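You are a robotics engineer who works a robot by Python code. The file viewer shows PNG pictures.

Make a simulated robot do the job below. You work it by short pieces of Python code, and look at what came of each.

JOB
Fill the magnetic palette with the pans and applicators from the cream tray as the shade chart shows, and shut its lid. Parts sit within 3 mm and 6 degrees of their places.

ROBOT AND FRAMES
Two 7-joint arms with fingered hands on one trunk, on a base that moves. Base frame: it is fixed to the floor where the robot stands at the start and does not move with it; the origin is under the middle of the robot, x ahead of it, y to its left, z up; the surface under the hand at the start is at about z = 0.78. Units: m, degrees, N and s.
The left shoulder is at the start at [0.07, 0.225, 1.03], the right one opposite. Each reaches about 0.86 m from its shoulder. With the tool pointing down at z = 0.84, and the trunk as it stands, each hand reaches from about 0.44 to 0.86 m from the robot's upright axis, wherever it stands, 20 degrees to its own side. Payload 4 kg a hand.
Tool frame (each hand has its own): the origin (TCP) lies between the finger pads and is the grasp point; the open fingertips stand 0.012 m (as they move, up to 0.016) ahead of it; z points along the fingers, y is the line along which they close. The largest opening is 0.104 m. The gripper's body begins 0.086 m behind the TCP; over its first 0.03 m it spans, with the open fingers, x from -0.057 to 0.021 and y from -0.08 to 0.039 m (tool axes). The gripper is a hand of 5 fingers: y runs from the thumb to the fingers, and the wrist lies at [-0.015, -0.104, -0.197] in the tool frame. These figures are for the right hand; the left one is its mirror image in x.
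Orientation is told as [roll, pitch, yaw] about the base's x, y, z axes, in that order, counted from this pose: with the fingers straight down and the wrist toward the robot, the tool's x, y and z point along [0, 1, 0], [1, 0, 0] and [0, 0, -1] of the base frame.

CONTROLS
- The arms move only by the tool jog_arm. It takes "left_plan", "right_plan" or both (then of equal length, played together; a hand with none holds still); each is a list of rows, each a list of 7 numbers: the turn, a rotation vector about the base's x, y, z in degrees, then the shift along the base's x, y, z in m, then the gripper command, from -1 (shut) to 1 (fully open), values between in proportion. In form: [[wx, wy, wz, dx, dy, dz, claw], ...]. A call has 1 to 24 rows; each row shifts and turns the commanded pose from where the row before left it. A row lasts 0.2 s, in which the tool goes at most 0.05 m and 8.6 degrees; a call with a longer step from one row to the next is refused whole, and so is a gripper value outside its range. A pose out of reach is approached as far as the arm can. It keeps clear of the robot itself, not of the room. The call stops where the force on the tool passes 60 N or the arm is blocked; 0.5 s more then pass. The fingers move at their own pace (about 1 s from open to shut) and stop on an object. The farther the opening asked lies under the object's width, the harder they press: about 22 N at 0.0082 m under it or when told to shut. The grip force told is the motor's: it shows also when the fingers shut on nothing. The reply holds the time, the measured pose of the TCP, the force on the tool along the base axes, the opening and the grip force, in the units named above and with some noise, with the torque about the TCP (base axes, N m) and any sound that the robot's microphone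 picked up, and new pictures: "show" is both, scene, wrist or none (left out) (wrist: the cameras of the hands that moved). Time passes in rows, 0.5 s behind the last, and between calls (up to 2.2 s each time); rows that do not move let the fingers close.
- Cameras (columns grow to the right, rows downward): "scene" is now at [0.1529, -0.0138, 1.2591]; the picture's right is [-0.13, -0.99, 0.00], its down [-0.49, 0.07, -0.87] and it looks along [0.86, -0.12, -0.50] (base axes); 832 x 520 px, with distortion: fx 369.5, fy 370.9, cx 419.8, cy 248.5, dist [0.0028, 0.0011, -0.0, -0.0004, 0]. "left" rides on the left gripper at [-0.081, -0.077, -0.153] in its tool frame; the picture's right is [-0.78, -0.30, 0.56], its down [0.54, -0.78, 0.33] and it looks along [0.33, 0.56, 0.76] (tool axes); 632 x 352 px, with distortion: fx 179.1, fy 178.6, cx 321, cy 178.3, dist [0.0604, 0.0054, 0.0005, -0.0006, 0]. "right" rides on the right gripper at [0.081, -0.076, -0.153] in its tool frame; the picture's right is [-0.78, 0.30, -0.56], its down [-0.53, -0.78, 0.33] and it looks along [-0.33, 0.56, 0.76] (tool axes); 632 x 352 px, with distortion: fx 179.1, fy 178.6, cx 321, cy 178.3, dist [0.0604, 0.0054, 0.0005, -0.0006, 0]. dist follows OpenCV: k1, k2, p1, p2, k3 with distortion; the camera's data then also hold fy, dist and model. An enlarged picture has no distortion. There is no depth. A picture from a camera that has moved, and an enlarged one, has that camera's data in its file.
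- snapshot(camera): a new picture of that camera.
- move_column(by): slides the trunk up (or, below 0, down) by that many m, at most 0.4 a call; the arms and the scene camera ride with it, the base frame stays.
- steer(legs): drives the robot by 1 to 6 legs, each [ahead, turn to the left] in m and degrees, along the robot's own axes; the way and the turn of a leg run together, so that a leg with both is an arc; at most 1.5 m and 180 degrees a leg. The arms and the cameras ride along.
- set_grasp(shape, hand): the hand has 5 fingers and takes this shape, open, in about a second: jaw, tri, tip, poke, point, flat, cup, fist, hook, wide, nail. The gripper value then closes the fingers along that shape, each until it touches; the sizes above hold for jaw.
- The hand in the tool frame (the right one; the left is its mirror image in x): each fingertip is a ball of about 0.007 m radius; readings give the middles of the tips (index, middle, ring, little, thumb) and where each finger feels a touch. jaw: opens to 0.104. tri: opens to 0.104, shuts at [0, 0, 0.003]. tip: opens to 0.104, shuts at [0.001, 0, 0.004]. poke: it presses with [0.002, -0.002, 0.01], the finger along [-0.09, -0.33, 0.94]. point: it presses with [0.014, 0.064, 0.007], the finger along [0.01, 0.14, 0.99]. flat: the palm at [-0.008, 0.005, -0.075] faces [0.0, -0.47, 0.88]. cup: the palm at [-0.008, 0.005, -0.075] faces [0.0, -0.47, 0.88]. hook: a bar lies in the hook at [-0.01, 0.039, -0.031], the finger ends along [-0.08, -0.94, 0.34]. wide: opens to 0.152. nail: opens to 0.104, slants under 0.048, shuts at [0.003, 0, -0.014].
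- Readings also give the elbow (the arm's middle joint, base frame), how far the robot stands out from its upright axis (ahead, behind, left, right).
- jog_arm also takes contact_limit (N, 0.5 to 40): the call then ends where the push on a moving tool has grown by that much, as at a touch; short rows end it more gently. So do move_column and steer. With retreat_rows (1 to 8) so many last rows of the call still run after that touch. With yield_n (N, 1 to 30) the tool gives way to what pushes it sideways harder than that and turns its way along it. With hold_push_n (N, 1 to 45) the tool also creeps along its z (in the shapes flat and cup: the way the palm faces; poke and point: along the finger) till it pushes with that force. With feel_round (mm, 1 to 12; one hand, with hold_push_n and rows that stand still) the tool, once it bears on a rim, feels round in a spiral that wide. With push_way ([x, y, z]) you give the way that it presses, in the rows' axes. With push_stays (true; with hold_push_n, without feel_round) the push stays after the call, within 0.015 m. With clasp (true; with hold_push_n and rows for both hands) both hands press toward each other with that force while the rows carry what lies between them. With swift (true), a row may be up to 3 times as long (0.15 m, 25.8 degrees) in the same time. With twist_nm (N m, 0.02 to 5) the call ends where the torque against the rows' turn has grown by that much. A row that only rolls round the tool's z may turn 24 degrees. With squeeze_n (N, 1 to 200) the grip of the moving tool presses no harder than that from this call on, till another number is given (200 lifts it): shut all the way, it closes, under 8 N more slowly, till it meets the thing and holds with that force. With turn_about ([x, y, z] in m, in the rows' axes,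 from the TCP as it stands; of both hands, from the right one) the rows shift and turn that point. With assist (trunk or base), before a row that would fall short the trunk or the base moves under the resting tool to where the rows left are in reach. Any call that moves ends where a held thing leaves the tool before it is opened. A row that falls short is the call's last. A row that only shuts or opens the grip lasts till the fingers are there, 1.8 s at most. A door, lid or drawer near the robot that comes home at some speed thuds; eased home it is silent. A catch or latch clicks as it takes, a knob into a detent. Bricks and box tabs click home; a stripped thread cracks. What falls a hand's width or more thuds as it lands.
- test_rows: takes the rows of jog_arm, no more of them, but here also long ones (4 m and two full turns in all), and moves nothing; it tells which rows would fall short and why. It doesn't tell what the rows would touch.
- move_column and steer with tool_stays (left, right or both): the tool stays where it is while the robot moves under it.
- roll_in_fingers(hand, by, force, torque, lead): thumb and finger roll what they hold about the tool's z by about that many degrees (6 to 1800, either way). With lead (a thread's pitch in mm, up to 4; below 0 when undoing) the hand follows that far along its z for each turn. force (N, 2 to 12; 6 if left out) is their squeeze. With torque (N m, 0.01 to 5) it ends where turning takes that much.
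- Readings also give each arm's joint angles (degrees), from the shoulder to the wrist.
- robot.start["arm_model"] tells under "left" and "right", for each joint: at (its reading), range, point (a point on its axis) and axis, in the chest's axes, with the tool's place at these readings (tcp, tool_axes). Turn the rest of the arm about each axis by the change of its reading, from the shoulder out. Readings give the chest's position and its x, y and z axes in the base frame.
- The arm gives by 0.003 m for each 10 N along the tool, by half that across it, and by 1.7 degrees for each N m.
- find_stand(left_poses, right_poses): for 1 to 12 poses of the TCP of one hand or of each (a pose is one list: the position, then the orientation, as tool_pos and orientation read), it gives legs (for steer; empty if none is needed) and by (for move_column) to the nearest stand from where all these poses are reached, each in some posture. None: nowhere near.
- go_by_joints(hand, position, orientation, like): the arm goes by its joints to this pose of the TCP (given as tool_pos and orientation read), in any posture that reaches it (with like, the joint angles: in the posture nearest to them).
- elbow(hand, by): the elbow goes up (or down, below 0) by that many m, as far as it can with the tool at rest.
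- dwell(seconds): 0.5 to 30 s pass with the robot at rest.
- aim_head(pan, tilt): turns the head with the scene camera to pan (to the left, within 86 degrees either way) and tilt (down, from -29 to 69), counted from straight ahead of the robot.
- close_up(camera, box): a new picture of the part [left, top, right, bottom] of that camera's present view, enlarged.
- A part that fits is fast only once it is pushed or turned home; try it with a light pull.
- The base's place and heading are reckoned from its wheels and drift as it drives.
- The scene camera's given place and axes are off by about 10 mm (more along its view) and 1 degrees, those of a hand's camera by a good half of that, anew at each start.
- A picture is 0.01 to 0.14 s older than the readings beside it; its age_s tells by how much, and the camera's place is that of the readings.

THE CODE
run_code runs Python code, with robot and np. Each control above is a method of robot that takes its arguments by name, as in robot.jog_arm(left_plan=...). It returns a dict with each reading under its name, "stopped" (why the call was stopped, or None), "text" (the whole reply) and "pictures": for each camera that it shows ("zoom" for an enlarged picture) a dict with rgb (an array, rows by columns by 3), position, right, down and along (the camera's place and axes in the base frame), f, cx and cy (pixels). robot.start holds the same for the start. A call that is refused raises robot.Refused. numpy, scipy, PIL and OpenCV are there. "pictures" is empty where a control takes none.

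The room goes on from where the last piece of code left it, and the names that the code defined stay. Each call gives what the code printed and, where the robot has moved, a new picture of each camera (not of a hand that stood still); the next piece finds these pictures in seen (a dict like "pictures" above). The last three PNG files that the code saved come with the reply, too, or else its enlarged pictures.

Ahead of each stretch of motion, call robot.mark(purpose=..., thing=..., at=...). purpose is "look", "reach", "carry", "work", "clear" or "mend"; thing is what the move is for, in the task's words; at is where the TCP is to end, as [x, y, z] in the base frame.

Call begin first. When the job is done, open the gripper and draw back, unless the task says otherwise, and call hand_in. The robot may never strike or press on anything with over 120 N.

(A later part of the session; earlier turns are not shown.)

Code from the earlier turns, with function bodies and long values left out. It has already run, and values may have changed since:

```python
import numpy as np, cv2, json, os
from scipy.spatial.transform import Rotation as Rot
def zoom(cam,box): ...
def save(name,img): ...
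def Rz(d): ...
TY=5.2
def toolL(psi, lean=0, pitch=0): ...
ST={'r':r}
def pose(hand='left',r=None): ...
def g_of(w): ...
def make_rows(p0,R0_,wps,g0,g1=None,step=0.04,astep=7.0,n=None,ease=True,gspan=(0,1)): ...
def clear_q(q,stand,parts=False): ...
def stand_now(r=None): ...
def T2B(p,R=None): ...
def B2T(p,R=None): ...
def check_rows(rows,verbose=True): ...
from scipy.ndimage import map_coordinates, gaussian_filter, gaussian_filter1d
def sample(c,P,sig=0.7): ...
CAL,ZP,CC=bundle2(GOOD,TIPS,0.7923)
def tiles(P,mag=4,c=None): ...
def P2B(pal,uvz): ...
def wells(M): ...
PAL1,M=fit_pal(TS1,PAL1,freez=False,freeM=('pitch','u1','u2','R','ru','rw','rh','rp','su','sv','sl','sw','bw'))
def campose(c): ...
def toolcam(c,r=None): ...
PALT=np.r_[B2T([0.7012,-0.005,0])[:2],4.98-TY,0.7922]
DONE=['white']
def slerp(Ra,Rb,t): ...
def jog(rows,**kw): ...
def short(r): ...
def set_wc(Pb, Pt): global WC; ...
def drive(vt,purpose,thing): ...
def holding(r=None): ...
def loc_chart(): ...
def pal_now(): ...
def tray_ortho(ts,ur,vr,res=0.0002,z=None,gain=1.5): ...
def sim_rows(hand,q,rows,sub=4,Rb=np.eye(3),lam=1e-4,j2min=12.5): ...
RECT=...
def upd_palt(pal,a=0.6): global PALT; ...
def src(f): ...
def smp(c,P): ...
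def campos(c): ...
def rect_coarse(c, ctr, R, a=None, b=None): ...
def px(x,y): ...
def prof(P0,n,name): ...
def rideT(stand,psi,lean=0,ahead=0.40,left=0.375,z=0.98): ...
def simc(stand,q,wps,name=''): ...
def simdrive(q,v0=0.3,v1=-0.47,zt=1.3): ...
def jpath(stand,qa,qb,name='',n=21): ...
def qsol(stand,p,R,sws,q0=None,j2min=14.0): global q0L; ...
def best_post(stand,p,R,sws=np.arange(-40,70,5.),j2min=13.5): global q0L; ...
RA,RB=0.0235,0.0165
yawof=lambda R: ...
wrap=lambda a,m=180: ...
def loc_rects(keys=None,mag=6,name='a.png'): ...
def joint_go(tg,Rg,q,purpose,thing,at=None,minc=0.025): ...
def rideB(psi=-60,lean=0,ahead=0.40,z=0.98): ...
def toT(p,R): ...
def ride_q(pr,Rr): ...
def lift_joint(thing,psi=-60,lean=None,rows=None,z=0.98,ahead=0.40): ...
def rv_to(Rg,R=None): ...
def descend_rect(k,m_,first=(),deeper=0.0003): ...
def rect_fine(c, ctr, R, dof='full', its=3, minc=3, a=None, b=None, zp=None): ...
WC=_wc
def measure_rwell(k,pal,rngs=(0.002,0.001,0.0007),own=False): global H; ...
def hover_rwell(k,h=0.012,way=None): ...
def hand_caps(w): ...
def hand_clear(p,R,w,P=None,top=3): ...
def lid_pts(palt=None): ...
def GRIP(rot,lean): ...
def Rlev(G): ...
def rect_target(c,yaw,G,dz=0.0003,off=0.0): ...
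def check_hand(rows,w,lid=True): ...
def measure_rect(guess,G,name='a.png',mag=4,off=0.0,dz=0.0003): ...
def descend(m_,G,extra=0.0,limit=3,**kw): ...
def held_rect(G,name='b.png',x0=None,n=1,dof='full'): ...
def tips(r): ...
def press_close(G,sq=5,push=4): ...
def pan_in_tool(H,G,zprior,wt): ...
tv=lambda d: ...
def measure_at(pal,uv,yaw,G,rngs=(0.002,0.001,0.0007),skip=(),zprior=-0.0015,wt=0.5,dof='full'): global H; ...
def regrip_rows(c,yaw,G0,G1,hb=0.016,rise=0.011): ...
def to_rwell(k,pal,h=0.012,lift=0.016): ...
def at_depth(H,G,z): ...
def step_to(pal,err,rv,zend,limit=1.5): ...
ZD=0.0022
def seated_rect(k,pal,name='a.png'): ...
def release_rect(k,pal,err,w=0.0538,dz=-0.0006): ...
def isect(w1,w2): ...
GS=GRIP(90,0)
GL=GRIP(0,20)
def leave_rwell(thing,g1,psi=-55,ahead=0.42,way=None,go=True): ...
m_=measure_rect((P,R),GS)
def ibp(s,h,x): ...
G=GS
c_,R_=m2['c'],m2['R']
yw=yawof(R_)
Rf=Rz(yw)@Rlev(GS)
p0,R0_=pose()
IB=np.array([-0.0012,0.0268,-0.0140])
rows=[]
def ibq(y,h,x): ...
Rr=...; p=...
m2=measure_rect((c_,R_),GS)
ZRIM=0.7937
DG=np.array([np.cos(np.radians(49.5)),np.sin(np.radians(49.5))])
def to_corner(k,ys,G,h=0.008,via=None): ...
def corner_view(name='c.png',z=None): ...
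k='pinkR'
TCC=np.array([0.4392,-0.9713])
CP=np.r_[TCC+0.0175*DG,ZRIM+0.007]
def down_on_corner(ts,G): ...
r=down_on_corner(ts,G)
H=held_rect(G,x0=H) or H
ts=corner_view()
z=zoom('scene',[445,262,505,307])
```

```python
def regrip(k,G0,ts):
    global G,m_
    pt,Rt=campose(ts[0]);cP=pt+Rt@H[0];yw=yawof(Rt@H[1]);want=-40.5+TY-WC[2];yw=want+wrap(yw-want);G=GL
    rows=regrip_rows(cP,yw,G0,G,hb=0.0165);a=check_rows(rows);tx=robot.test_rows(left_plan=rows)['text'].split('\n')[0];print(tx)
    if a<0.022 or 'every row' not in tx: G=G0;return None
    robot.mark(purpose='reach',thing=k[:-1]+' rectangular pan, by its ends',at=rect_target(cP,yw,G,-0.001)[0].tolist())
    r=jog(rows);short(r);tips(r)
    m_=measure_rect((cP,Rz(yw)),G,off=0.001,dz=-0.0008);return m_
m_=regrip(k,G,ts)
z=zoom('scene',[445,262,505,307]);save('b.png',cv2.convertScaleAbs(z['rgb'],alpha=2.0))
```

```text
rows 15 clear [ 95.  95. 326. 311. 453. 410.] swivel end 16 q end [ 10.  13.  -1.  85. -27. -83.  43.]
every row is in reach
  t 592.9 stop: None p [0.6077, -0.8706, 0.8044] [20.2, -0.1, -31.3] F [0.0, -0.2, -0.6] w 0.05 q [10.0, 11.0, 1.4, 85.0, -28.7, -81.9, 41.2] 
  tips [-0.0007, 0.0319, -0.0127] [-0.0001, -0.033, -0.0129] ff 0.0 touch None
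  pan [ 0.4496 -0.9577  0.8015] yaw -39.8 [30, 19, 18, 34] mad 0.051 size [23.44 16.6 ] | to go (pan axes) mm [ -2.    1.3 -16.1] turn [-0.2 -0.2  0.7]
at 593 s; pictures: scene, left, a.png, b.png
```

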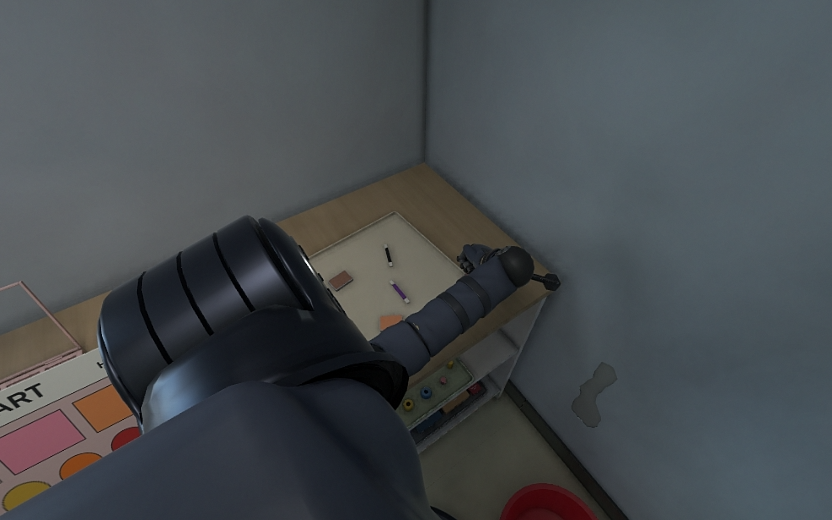

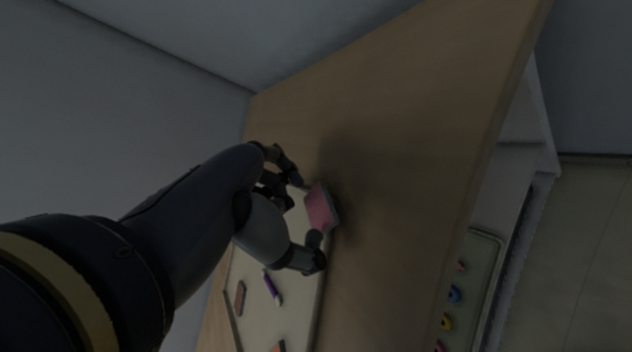

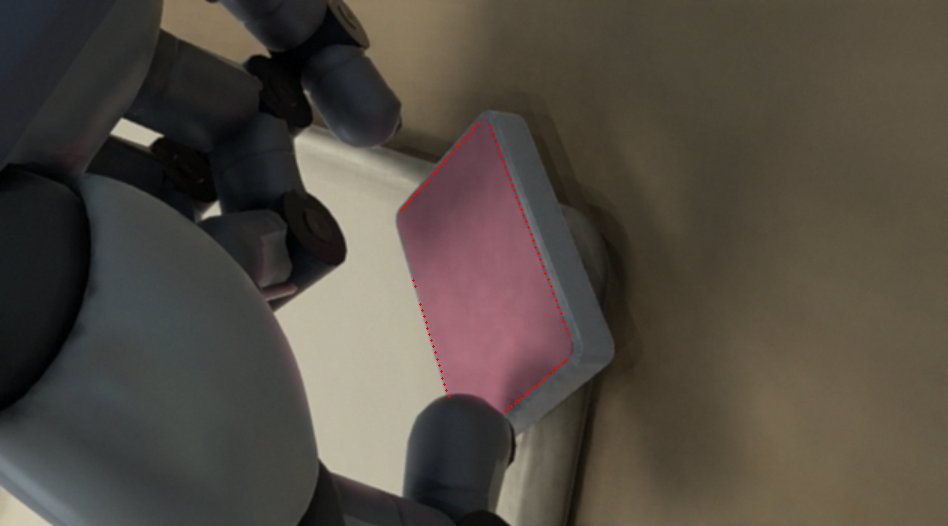

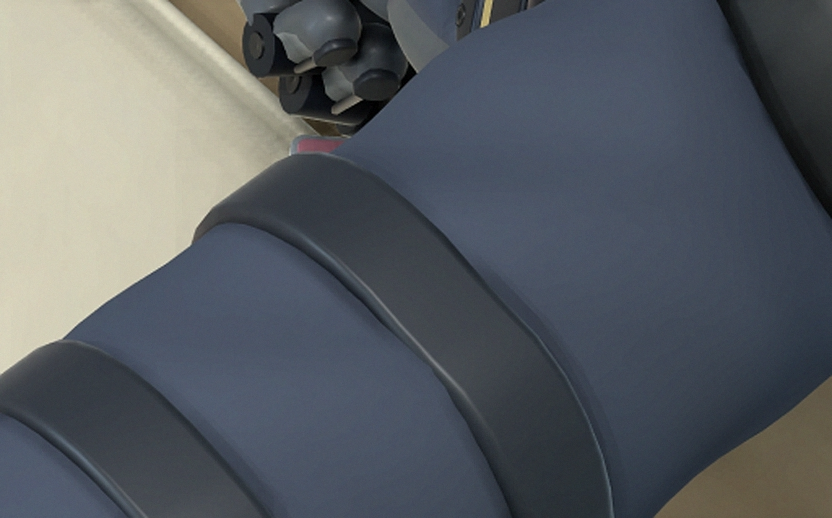

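```python
def deep_grip(m_):
    global H,ZD
    m2=descend(m_,G,limit=2,off=0.001,dz=-0.0008)
    if not(m2 and np.linalg.norm(m2['d'][:2])<0.0022 and -0.0011<m2['d'][2]<0.0015): print('not closing');return False
    r=jog([[0,0,0,0,0,0,-1]],squeeze_n=4);short(r);tips(r);ZD=0.0008+m2['d'][2];print('  depth by plane mm %.2f'%(ZD*1e3))
    h=held_rect(G,x0=(G['PB']+Rlev(G).T@np.array([0,0.001,ZD]),Rlev(G).T.copy()))
    if h is None: return False
    H=h;return holding()
print(deep_grip(m_))
```

```text
t 594.4 stop: None p [0.6065, -0.8688, 0.7876] [20.2, -0.1, -30.8] F [0.2, 0.1, -0.5] w 0.05 q [9.8, 13.2, -1.9, 82.4, -27.0, -81.2, 45.7] 
  touch None tips [-0.0007, 0.0319, -0.0127] [-0.0001, -0.033, -0.0129]
  pan [ 0.4501 -0.9584  0.8015] yaw -40.0 [21, 30, 0, 34] mad 0.035 size [23.53 16.68] | to go (pan axes) mm [ 0.7 -0.1 -0.6] turn [-0.1 -0.2 -0.1]
  t 595.1 stop: None p [0.6064, -0.8689, 0.7875] [20.2, -0.1, -30.8] F [0.6, -0.3, -0.1] w 0.0496 q [9.8, 13.2, -1.9, 82.4, -27.0, -81.2, 45.7] 
  tips [-0.0008, 0.0296, -0.0135] [-0.001, -0.0307, -0.0135] ff 3.4 touch [[-0.0009, 0.0254, -0.0127], None, None, None, [-0.0002, -0.0248, -0.0123]]
  depth by plane mm 0.15
  held rect: top centre rel. ball line (pan axes) mm [0.44 0.28 0.64] turn [ 0.3 -0.1  0.1] [28, 29, 20, 34] mad 0.039
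True
at 595 s; pictures: scene, left, a.png, b.png
```

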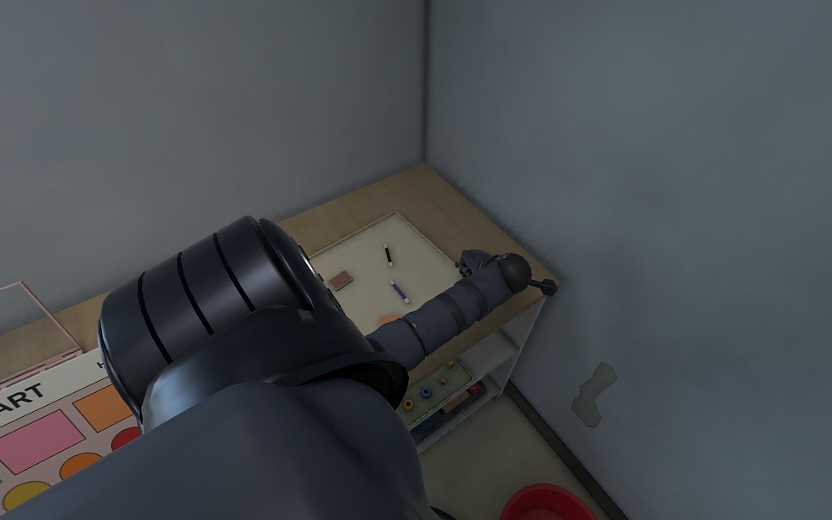

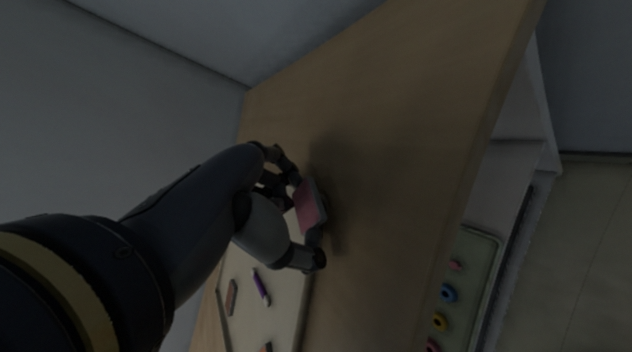

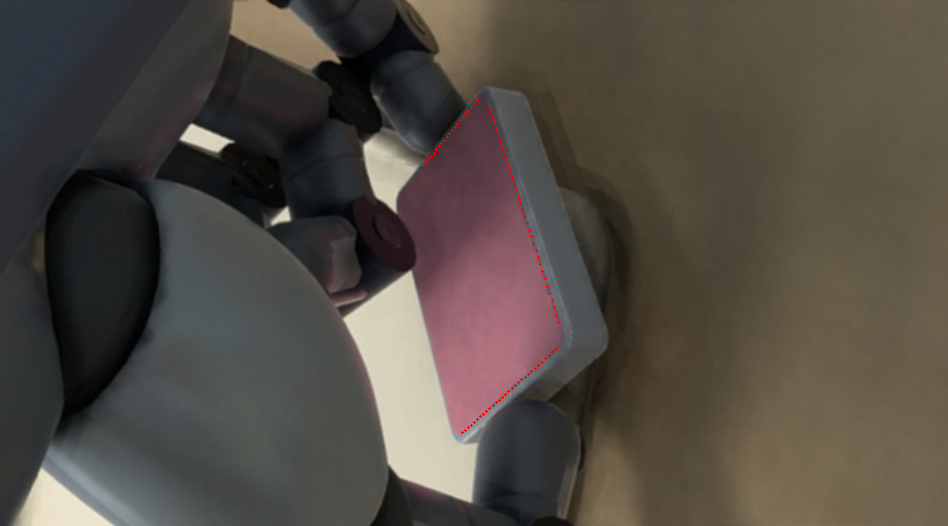

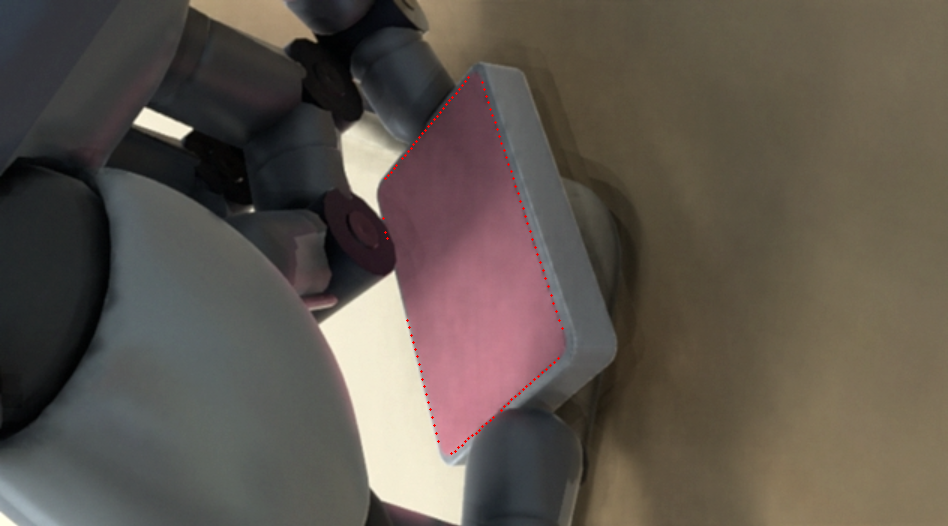

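```python
def lift_rect(k,psi=-60,ahead=0.40):
    p0,R0_=pose();pr,Rr=rideB(psi,G['lean'],ahead=ahead);p1=p0+[0,0,0.016]
    rows=[[0,0,0,0,0,0.007,-1],[0,0,0,0,0,0.009,-1]]+make_rows(p1,R0_,[(pr,Rr)],-1,step=0.035);a=check_rows(rows)
    q=sim_rows('left',ST['r']['left_joint angles'],rows,Rb=Rz(ST['r']['robot x, y, heading'][2]),sub=2)[-1];dc=simdrive(q);print('  drive clear %.0f'%(dc*1e3))
    thing=k[:-1]+' rectangular pan to its well'
    if a>0.025 and dc>0.032:
        robot.mark(purpose='carry',thing=thing,at=pr.tolist());r=jog(rows);short(r);tips(r)
    else:
        robot.mark(purpose='carry',thing=thing,at=pr.tolist());r=jog(rows[:2]+[[0,0,0,0,0,0.012,-1]]);short(r)
        if holding(): r=joint_go(pr,Rr,ride_q(pr,Rr),'carry',thing);tips(r)
    return holding()
if lift_rect(k): H=held_rect(G,x0=H) or H
for vP in (0.30,0.34):
  for way in ([([0.52,0.045,0.96],0.2),([0.66,0.02,0.885],0.8)],[([0.515,0.05,0.96],0.2),([0.65,0.03,0.885],0.8)]):
    st=[0.028,vP,-90,1.3];w=np.r_[PALT[:2]+wells(M)[k],0.792];Rg=toolL(-91,20,-0.4);R0_=toolL(-60,20,-0.4)
    simc(st,ST['r']['left_joint angles'],[(P,slerp(R0_,Rg,t)) for P,t in way]+[(w+[-0.006,0,0.035],Rg),(w,Rg)],'place %.2f'%vP)
```

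```text
rows 9 clear [ 64.  64. 341. 380. 390. 346.] swivel end 24 q end [  -0.   21.    1.  131.  -14. -107.   20.]
  drive clear 44
  t 597.3 stop: None p [0.5549, -0.7951, 0.9819] [19.9, -0.6, -50.6] F [0.3, 0.4, 0.3] w 0.0445 q [-0.2, 20.5, 1.0, 131.5, -14.4, -106.8, 19.8] 
  tips [-0.0008, 0.0299, -0.0143] [-0.0023, -0.0307, -0.014] ff 3.8 touch [[-0.001, 0.0249, -0.0139], None, None, None, [-0.0012, -0.0245, -0.0144]]
  held rect: top centre rel. ball line (pan axes) mm [ 0.56 -0.56  1.42] turn [ 0.5 -0.2  0.7] [25, 29, 12, 34] mad 0.040
place 0.30             [276. 158.  79. 121.  29.  80.] sw 74 err 0 n14 [-20.  51.  21.  60.  80. -30. -61.]
place 0.30             [277. 160.  83. 123.  32.  81.] sw 76 err 0 n14 [-21.  52.  19.  60.  81. -29. -60.]
place 0.34             [304. 158.  83. 121.  36.  93.] sw 64 err 0 n13 [ -9.  49.  19.  55.  72. -34. -60.]
place 0.34             [305. 160.  87. 123.  38.  94.] sw 65 err 0 n14 [ -9.  49.  18.  55.  73. -33. -60.]
at 597 s; pictures: scene, left, b.png
```

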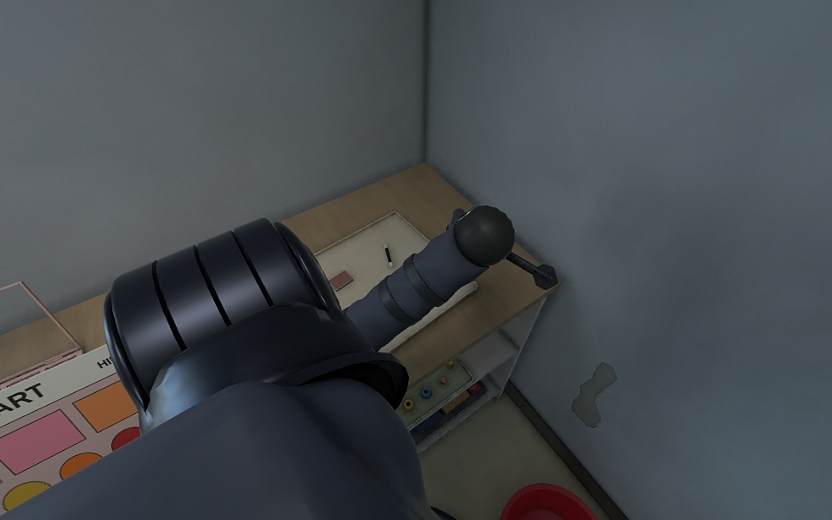

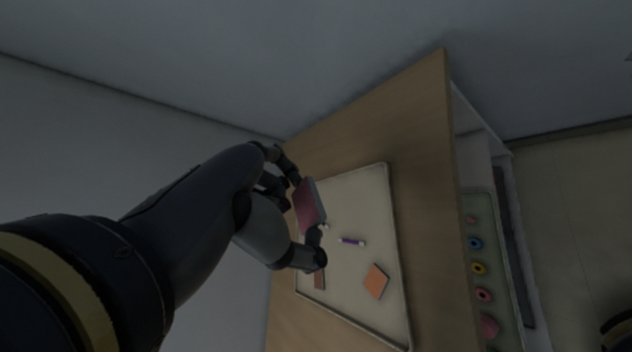

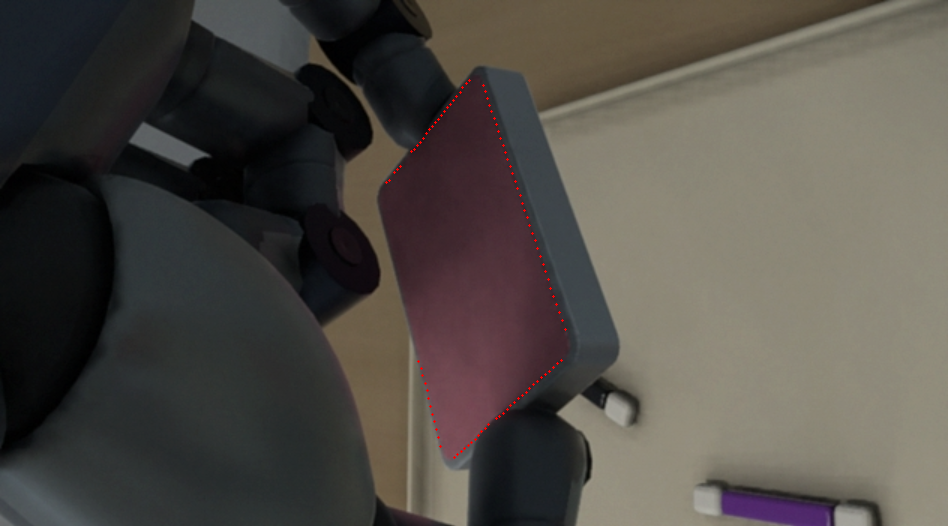

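```python
def hover_rwell(k,h=0.013,way=None):
    b,Rp_=pan_in_tool(H,G,ZD,0.3);pal=pal_now();Rg=Rz(pal[2])@toolL(-90,G['lean'],G['pitch']);tg=P2B(pal,[*(wells(M)[k]-[0.003,0]),h])-Rg@b
    p0,R0_=pose();wps=[(T2B(P),slerp(R0_,Rg,t)) for P,t in way]+[(tg+Rz(pal[2])@np.array([-0.010,0.004,0.022]),Rg),(tg,Rg)]
    rows=make_rows(p0,R0_,wps,-1,step=0.035);m=check_rows(rows);b_=check_hand(rows,0.046);tx=robot.test_rows(left_plan=rows)['text'].split('\n')[0]
    if m<0.022 or b_[1]<0.005 or 'every row' not in tx: print('too tight',tx);return None
    robot.mark(purpose='carry',thing=k[:-1]+' rectangular pan to its well',at=(tg-[0,0,h]).tolist())
    r=jog(rows);short(r);tips(r)
    if not holding(): return None
    return measure_at(pal,wells(M)[k],-90,G,rngs=(0.006,0.003,0.001,0.0007),skip=(k,),zprior=ZD,wt=0.3)
ZD=0.0012
drive(0.34,'carry','pink rectangular pan to its well');tips(ST['r'])
if loc_chart() is not None and holding():
    H=held_rect(G,x0=H,name='a.png') or H
    mw=hover_rwell(k,way=[([0.515,0.05,0.96],0.2),([0.65,0.03,0.885],0.8)])
```

```text
drive from [  0.038  -0.473 -90.028] leg -0.813 0.6 clear 38
  t 601.8 None stand [  0.032   0.34  -89.028   1.3  ] w 0.0449 
  tips [-0.0008, 0.0299, -0.0143] [-0.0011, -0.0298, -0.014] ff 4.2 touch [[-0.0009, 0.0257, -0.0141], None, None, None, [-0.0009, -0.0243, -0.0139]]
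  stand [  0.0188   0.3327 -88.524 ] change [-0.0132 -0.0076  0.5041] res mm [0. 0.]
  held rect: top centre rel. ball line (pan axes) mm [1.5  0.29 1.22] turn [ 0.6  0.2 -0.1] [29, 29, 34, 34] mad 0.034
rows 15 clear [296. 166.  86. 133.  37.  94.] swivel end 62 q end [ -5.  50.  17.  51.  76. -35. -66.]
  hand to chart: idx2 47 idx1 49 idx0 51 | to lid: little 13 ring 22 th0 27
  t 605.1 stop: None p [0.7694, 0.088, 0.7969] [20.2, -0.6, -82.7] F [0.0, 0.3, -0.7] w 0.0449 q [-6.1, 49.5, 18.2, 52.0, 74.5, -34.8, -64.7] 
  tips [-0.0008, 0.0299, -0.0143] [-0.0011, -0.0298, -0.014] ff 3.8 touch [[-0.0006, 0.0265, -0.0138], None, None, None, [-0.0011, -0.0239, -0.014]]
pal [0.713  0.0506 7.3886 0.791 ] n 173 inl 162 mad mm 0.094
  held rect: top centre rel. ball line (pan axes) mm [ 1.06 -1.04  1.46] turn [0.5 0.5 0. ] [15, 24, 0, 34] mad 0.034
  pan->place mm [  2.86   2.01 -13.49] turn (palette axes) [-0.5  0.7 -0. ]
at 605 s; pictures: scene, right, left, a.png, b.png
```

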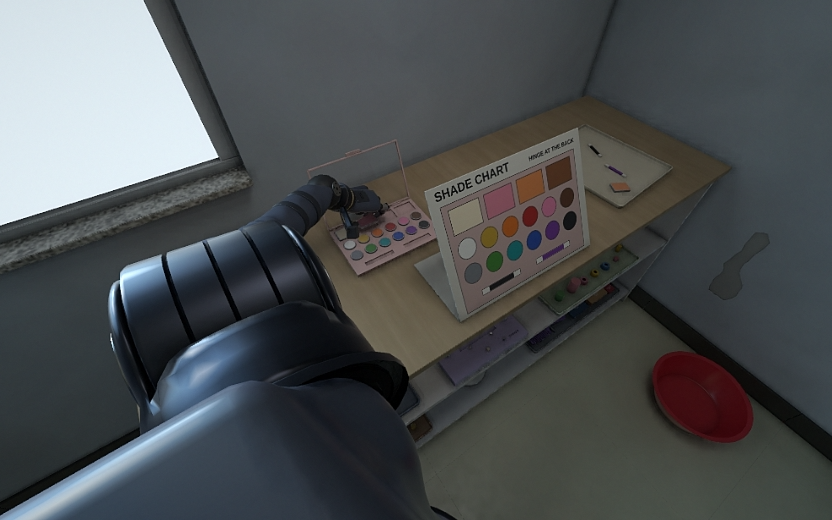

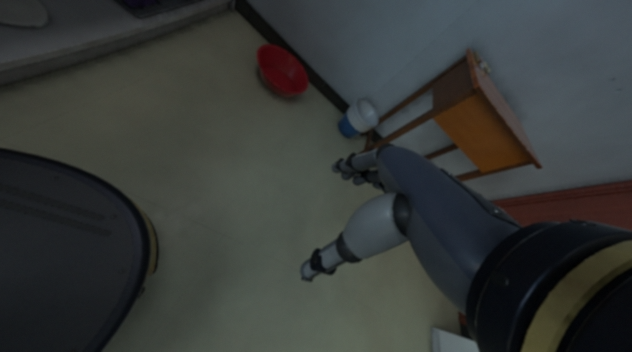

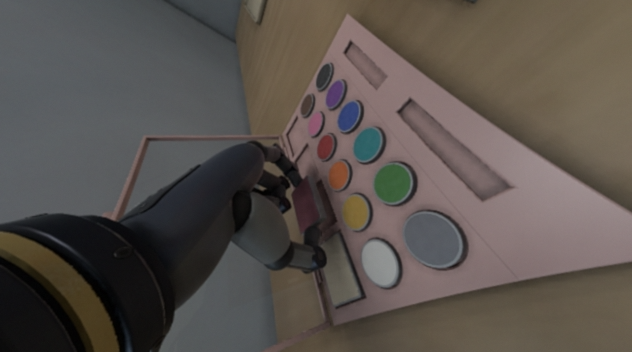

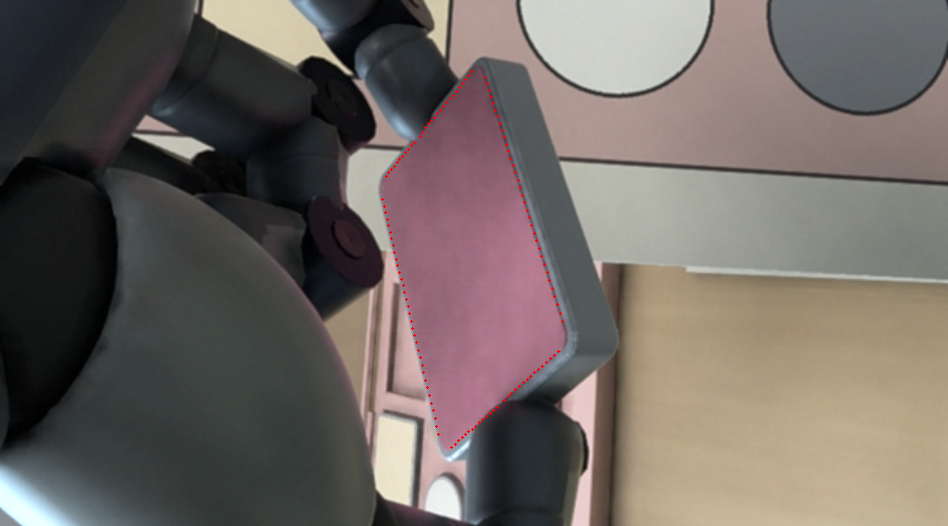

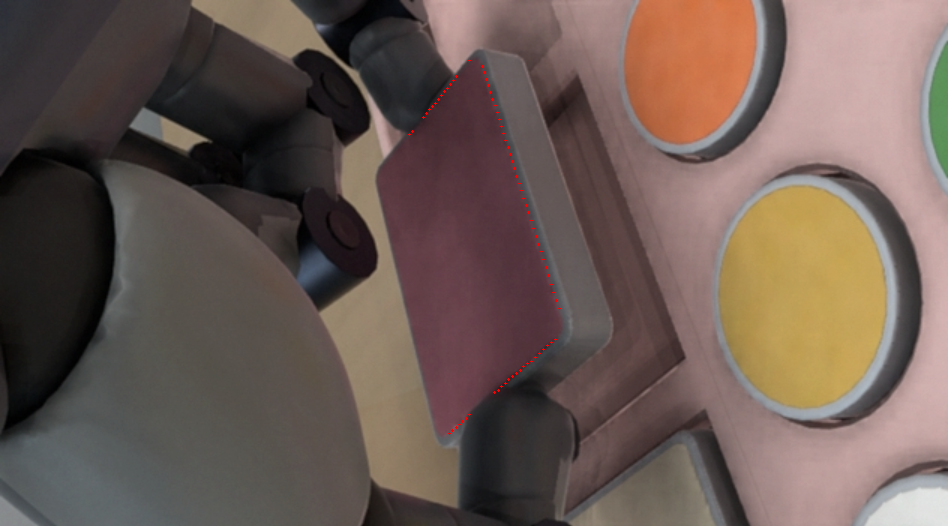

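```python
pal,err,rv=mw
def box_sil(t,c,R,verbose=True):
    # offsets (mm, outward) of the strongest edges from the modelled outline of the held pan
    out={};A_,B_=0.0247,0.0177;ss=np.arange(-0.002,0.00201,0.00004)
    for nm,base,tan,nrm,ts_ in (('near powder',[0,-RB,0],[1,0,0],[0,-1,0],(-.018,.018)),('near bottom',[0,-B_,-.007],[1,0,0],[0,-1,0],(-.018,.018)),('far top',[0,B_,0],[1,0,0],[0,1,0],(-.018,.0)),
                                ('thumb powder',[-RA,0,0],[0,1,0],[-1,0,0],(-.013,-.004)),('thumb bottom',[-A_,0,-.007],[0,1,0],[-1,0,0],(-.014,-.009)),('index top',[A_,0,0],[0,1,0],[1,0,0],(-.013,.013))):
        tt=np.linspace(*ts_,30);L=np.array(base)+tt[:,None,None]*np.array(tan)+ss[None,:,None]*np.array(nrm);I=np.nanmean(np.log(sample(t,c+L@R.T)+5),0)
        g=np.linalg.norm(gaussian_filter1d(I,2,axis=0,order=1),axis=1);pk=[j for j in range(3,len(g)-3) if g[j]>=g[j-1] and g[j]>g[j+1] and g[j]>0.4*g[3:-3].max()]
        out[nm]=[(round(ss[j]*1e3,2),round(float(g[j]*100),1)) for j in pk]
    if verbose: print(out)
    return out
t=toolcam(held_rect.zm);Rl=Rlev(G)
Href=(G['PB']+Rl.T@np.array([0.0015,0.00029,0.00122]),Rl.T@Rot.from_rotvec(np.radians([0.6,0.2,-0.1])).as_matrix())
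box_sil(t,*Href);box_sil(t,*H)
z=zoom('scene',[335,190,415,250]);save('a.png',cv2.convertScaleAbs(z['rgb'],alpha=1.7))
```

```text
{'near powder': [(np.float64(0.96), 1.3), (np.float64(1.84), 1.3)], 'near bottom': [(np.float64(1.68), 4.5)], 'far top': [(np.float64(-1.36), 2.7)], 'thumb powder': [(np.float64(-0.12), 2.0), (np.float64(0.36), 2.6), (np.float64(1.36), 2.6), (np.float64(1.76), 2.8)], 'thumb bottom': [(np.float64(0.4), 2.3)], 'index top': [(np.float64(-1.6), 0.9), (np.float64(-0.88), 1.3), (np.float64(0.08), 0.8)]}
{'near powder': [(np.float64(-0.04), 1.3), (np.float64(1.16), 1.8)], 'near bottom': [(np.float64(0.64), 4.6)], 'far top': [(np.float64(-0.4), 2.6)], 'thumb powder': [(np.float64(-0.28), 1.8), (np.float64(0.2), 2.6), (np.float64(1.16), 2.2), (np.float64(1.64), 2.8)], 'thumb bottom': [(np.float64(0.16), 2.1)], 'index top': [(np.float64(-1.28), 0.9), (np.float64(-0.64), 1.4), (np.float64(0.32), 0.9)]}
at 605 s; pictures: a.png
```

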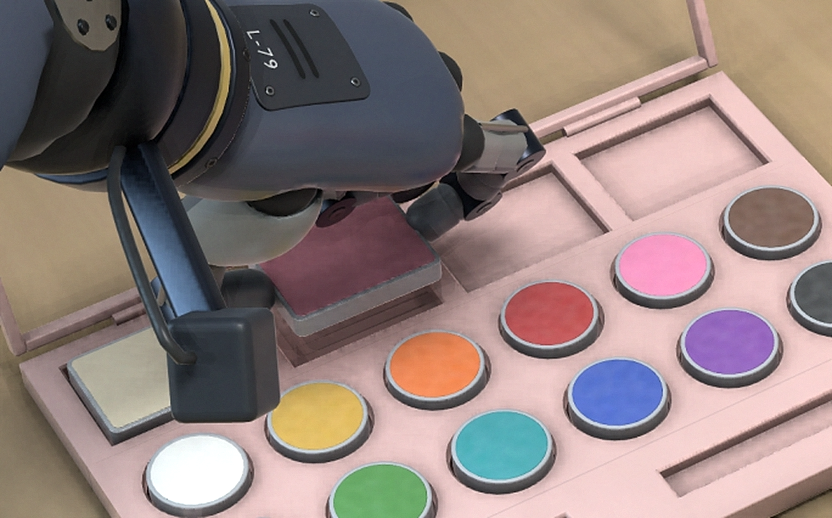

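```python
r=step_to(pal,err,rv,0.0060)
pal,err,rv=measure_at(pal,wells(M)[k],-90,G,skip=(k,),zprior=ZD,wt=0.5)
box_sil(toolcam(held_rect.zm),*H)
z=zoom('scene',[335,190,415,250]);save('a.png',cv2.convertScaleAbs(z['rgb'],alpha=1.7))
```

```text
t 606.0 stop: None p [0.7729, 0.0893, 0.7915] [20.4, -0.4, -82.7] F [-0.5, -0.5, -0.3] w 0.0449 q [-4.3, 48.9, 18.0, 48.9, 75.9, -34.7, -68.4] 
  tips [-0.0008, 0.0299, -0.0143] [-0.0011, -0.0298, -0.014] ff 4.0 touch [[-0.0013, 0.0258, -0.0139], None, None, None, [-0.0007, -0.0251, -0.0137]]
pal [0.7129 0.0514 7.4081 0.7922] n 161 inl 155 mad mm 0.120
  held rect: top centre rel. ball line (pan axes) mm [ 0.9  -1.06  1.7 ] turn [1.3 0.5 0.2] [22, 24, 24, 34] mad 0.053
  pan->place mm [-0.95 -0.08 -6.05] turn (palette axes) [-0.5  1.6 -0.2]
{'near powder': [(np.float64(0.0), 1.5), (np.float64(1.16), 1.4), (np.float64(1.88), 0.8)], 'near bottom': [(np.float64(0.72), 5.7)], 'far top': [(np.float64(-0.92), 2.3), (np.float64(1.2), 1.3)], 'thumb powder': [(np.float64(-0.32), 2.0), (np.float64(0.16), 2.8), (np.float64(1.56), 3.0)], 'thumb bottom': [(np.float64(0.44), 5.5)], 'index top': [(np.float64(-1.36), 1.0), (np.float64(-0.84), 0.9), (np.float64(-0.24), 0.6), (np.float64(0.44), 0.5)]}
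at 606 s; pictures: scene, left, b.png, a.png
```

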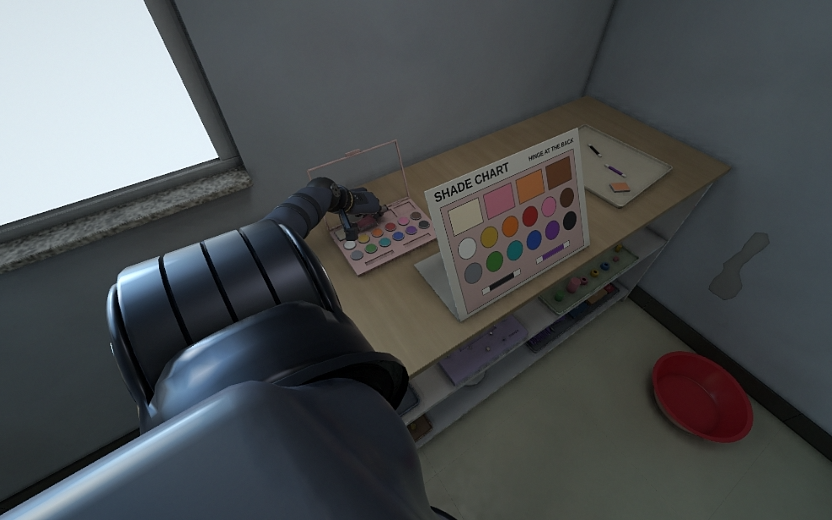

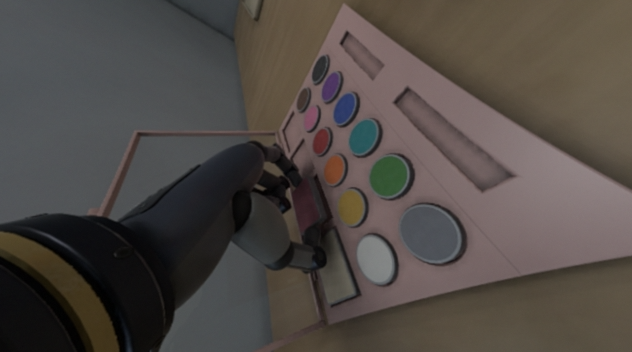

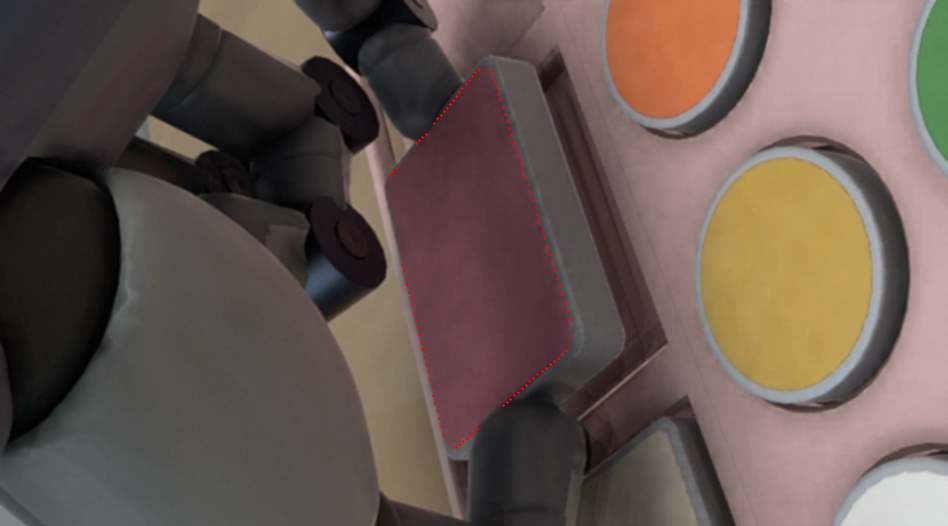

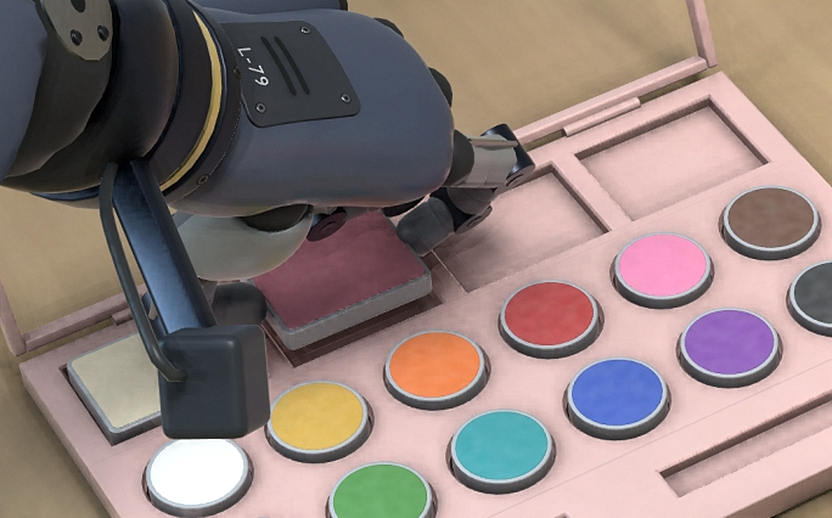

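```python
pal,ok=release_rect(k,pal,err*0.65,w=0.0502,dz=-0.0003);print(ok)
z=zoom('scene',[335,190,415,250]);save('b.png',cv2.convertScaleAbs(z['rgb'],alpha=1.7))
```

```text
t 607.5 stop: None p [0.7717, 0.0893, 0.7903] [20.4, -0.4, -82.7] F [-0.2, -1.3, 2.0] w 0.0502 q [-4.5, 48.9, 18.0, 49.3, 75.7, -34.6, -67.9] 
  tips [-0.0013, 0.0306, -0.0122] [0.0003, -0.0332, -0.0133] ff 0.1 touch [None, None, None, None, [-0.0062, -0.0342, -0.0067]]
  seated: offset mm [ 1.26 -0.84] yaw -0.6 [30, 16, 0, 34] mad 0.093 | full: height 3.4 tilt [-0.3 -0.2]
True
at 607 s; pictures: scene, left, a.png, b.png
```

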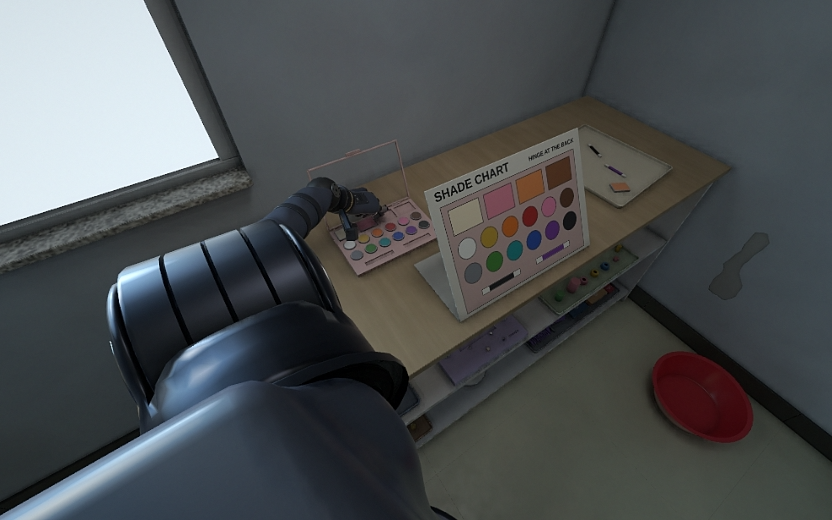

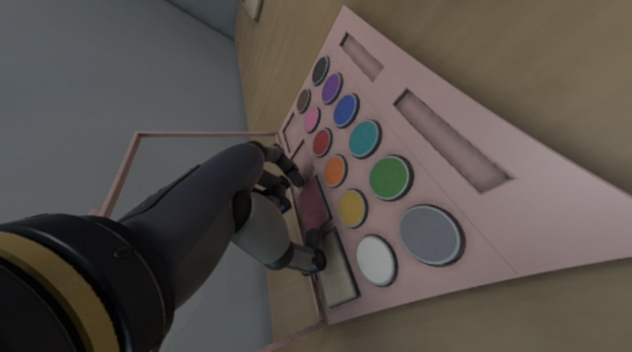

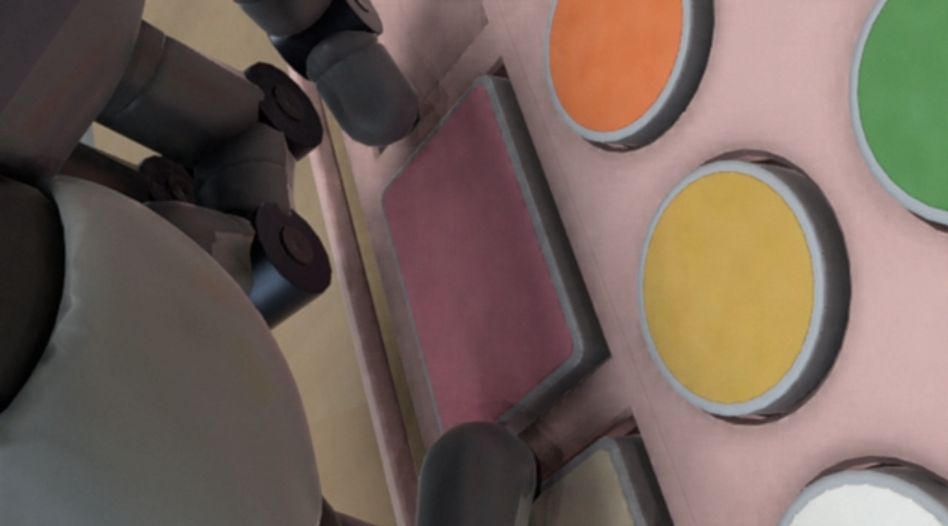

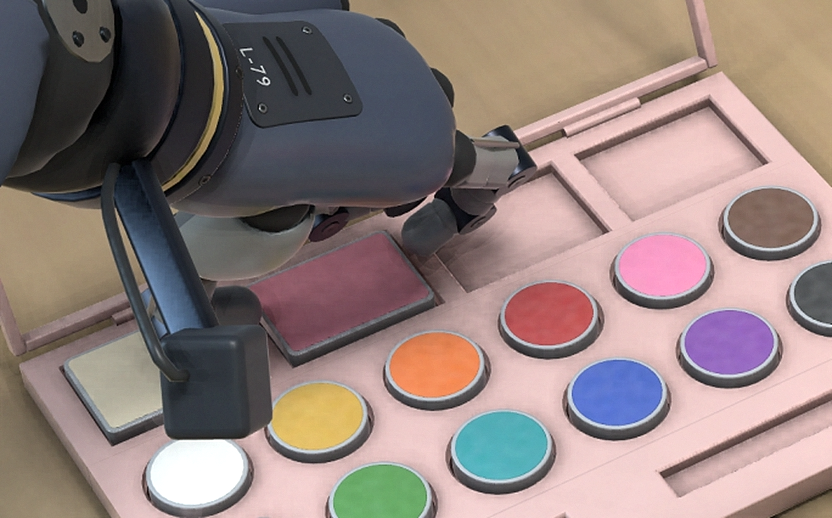

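```python
DONE.append('pinkR');upd_palt(pal,a=0.5)
def leave_rwell(thing,g1,opts=((-55,0.42),(-50,0.44),(-45,0.44),(-45,0.46),(-40,0.46)),way=None,lift=0.02):
    p0,R0_=pose();g0=g_of(ST['r']['left_width']+0.0002);tv=lambda d:Rz(TY-WC[2])@np.array(d);best=None
    for psi,ahead in opts:
        pr,Rr=rideB(psi,0,ahead=ahead)
        wps=[(p0+tv([-0.003,0,lift]),R0_)]+[(T2B(P),slerp(R0_,Rr,t)) for P,t in (way or [([0.655,0.03,0.885],0.3),([0.515,0.05,0.96],0.8)])]+[(pr,Rr)]
        rows=make_rows(p0,R0_,wps,g0,g1,gspan=(0.25,0.6));a=check_rows(rows,verbose=False)
        q=sim_rows('left',ST['r']['left_joint angles'],rows,Rb=Rz(ST['r']['robot x, y, heading'][2]),sub=2)[-1];dc=simdrive(q);print('  ',psi,ahead,'path %.0f drive %.0f'%(a*1e3,dc*1e3),q.round())
        if best is None or min(a+0.005,dc)>best[0]+0.002: best=(min(a+0.005,dc),rows,pr)
    b=check_hand(best[1],0.05)
    if best[0]<0.026 or b[1]<0.002: print('not going');return None
    robot.mark(purpose='clear',thing=thing,at=best[2].tolist());r=jog(best[1]);short(r);return r
if leave_rwell('pink rectangular pan in its well',GS['g']):
    loc_chart();drive(-0.47,'reach','orange rectangular pan in the cream tray')
    fo=loc_rects(keys=['brownR','orangeR'])
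    if len(fo)==2: set_wc([fo[k][0] for k in fo],[RECT[k][:2] for k in fo])
```

```text
palette in map [ 0.6966 -0.0643 -1.3238  0.7924] was [ 0.6988 -0.0657 -1.6169  0.7924]
   -55 0.42 path 30 drive 20 [ -5.  31.   9. 131.  10. -98.  41.]
   -50 0.44 path 27 drive 28 [   0.   28.    6.  128.    5. -101.   43.]
   -45 0.44 path 26 drive 36 [   2.   25.    5.  127.   -0. -104.   45.]
   -45 0.46 path 27 drive 35 [   6.   25.    4.  123.   -1. -103.   45.]
   -40 0.46 path 26 drive 35 [   7.   23.    3.  123.   -5. -106.   46.]
  hand to chart: idx1 32 idx0 33 idx2 33 | to lid: little 13 ring 22 th0 26
  t 610.8 stop: None p [0.4312, -0.0264, 0.9798] [-0.3, 0.2, -35.1] F [-0.1, 0.0, 0.1] w 0.0395 q [2.2, 23.7, 6.2, 126.9, -0.8, -103.3, 42.9] 
  stand [  0.0231   0.3329 -88.8515] change [ 0.0043  0.0001 -0.3275] res mm [0. 0.]
drive from [  0.023   0.333 -88.851] leg 0.803 -1.3 clear 27
  t 614.9 None stand [  0.026  -0.461 -90.651   1.3  ] w 0.0395 
   brownR [257. 274.] (array([ 0.6362, -0.7141]), np.float64(-0.4), 90)
   orangeR [312. 295.] (array([ 0.4709, -0.7524]), np.float64(-0.1), 90)
  stand [  0.0302  -0.4578 -90.7464] change [ 0.0039  0.0027 -0.0949] res mm [0.3 0.3]
at 615 s; pictures: scene, right, left, a.png
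```

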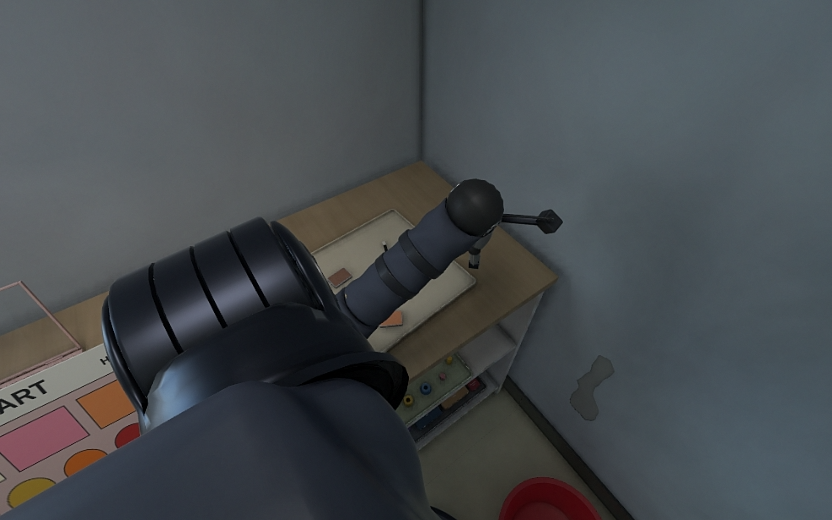

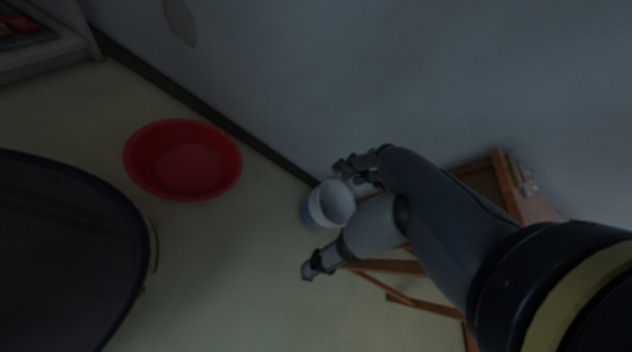

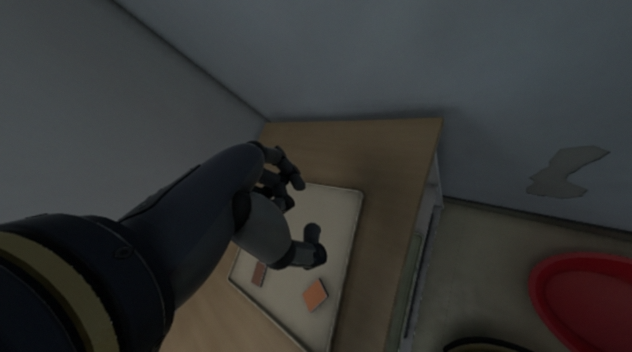

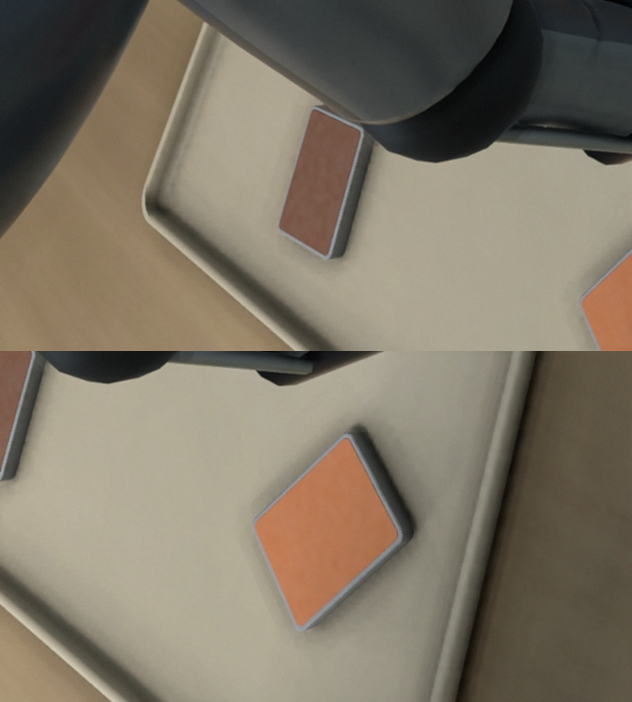

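```python
def hover_short(k,yawT,h=0.018):
    global G
    G=GS;P,R=T2B([*RECT[k][:2],ZP],Rz(yawT));tg,Rg=rect_target(P,yawof(R),G);th=tg+[0,0,h];p0,R0_=pose()
    rows=make_rows(p0,R0_,[(th+(p0-th)*np.array([0.15,0.15,0])+[0,0,0.05],slerp(R0_,Rg,0.9)),(th,Rg)],G['g']);a=check_rows(rows);tx=robot.test_rows(left_plan=rows)['text'].split('\n')[0];print(tx)
    if a<0.024 or 'every row' not in tx: return None
    robot.mark(purpose='reach',thing=k[:-1]+' rectangular pan in the cream tray',at=tg.tolist());r=jog(rows);short(r);print('   clear now',clear_q(r['left_joint angles'],stand_now())[:2])
    return measure_rect((P,R),G)
k='orangeR';m_=hover_short(k,60.4)
if m_ and np.linalg.norm(m_['d'][:2])<0.007: m2=descend(m_,G)
```

```text
rows 8 clear [ 44.  44. 161. 192. 224. 211.] swivel end 38 q end [-33.  12.  17. 117. -13. -65.  60.]
every row is in reach
  t 617.0 stop: None p [0.5966, -0.6573, 0.7947] [-0.2, -2.0, -20.5] F [0.2, 0.2, 0.7] w 0.0395 q [-32.8, 12.2, 17.8, 117.0, -13.1, -64.8, 59.3] 
   clear now (np.float64(0.07838758013583214), np.float64(38.4892584657226))
  pan [ 0.4742 -0.7506  0.792 ] yaw 60.2 [30, 30, 21, 34] mad 0.017 size [23.5  16.52] | to go (pan axes) mm [ -0.6  -1.7 -17.5] turn [ 0.2  0.1 -0.2]
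  t 618.3 stop: None p [0.5975, -0.6603, 0.7785] [0.2, -1.8, -20.6] F [-0.2, -0.5, 0.7] w 0.0395 q [-31.6, 11.7, 17.1, 113.7, -14.3, -62.9, 59.7] 
  touch None tips [-0.0012, 0.0255, -0.0138] [-0.0026, -0.0279, -0.0147]
  pan [ 0.4746 -0.7501  0.792 ] yaw 60.2 [11, 30, 34, 26] mad 0.044 size [23.61 16.54] | to go (pan axes) mm [ 1.6 -1.1 -1.2] turn [-0.3 -0.1 -0.2]
at 618 s; pictures: scene, left, a.png
```

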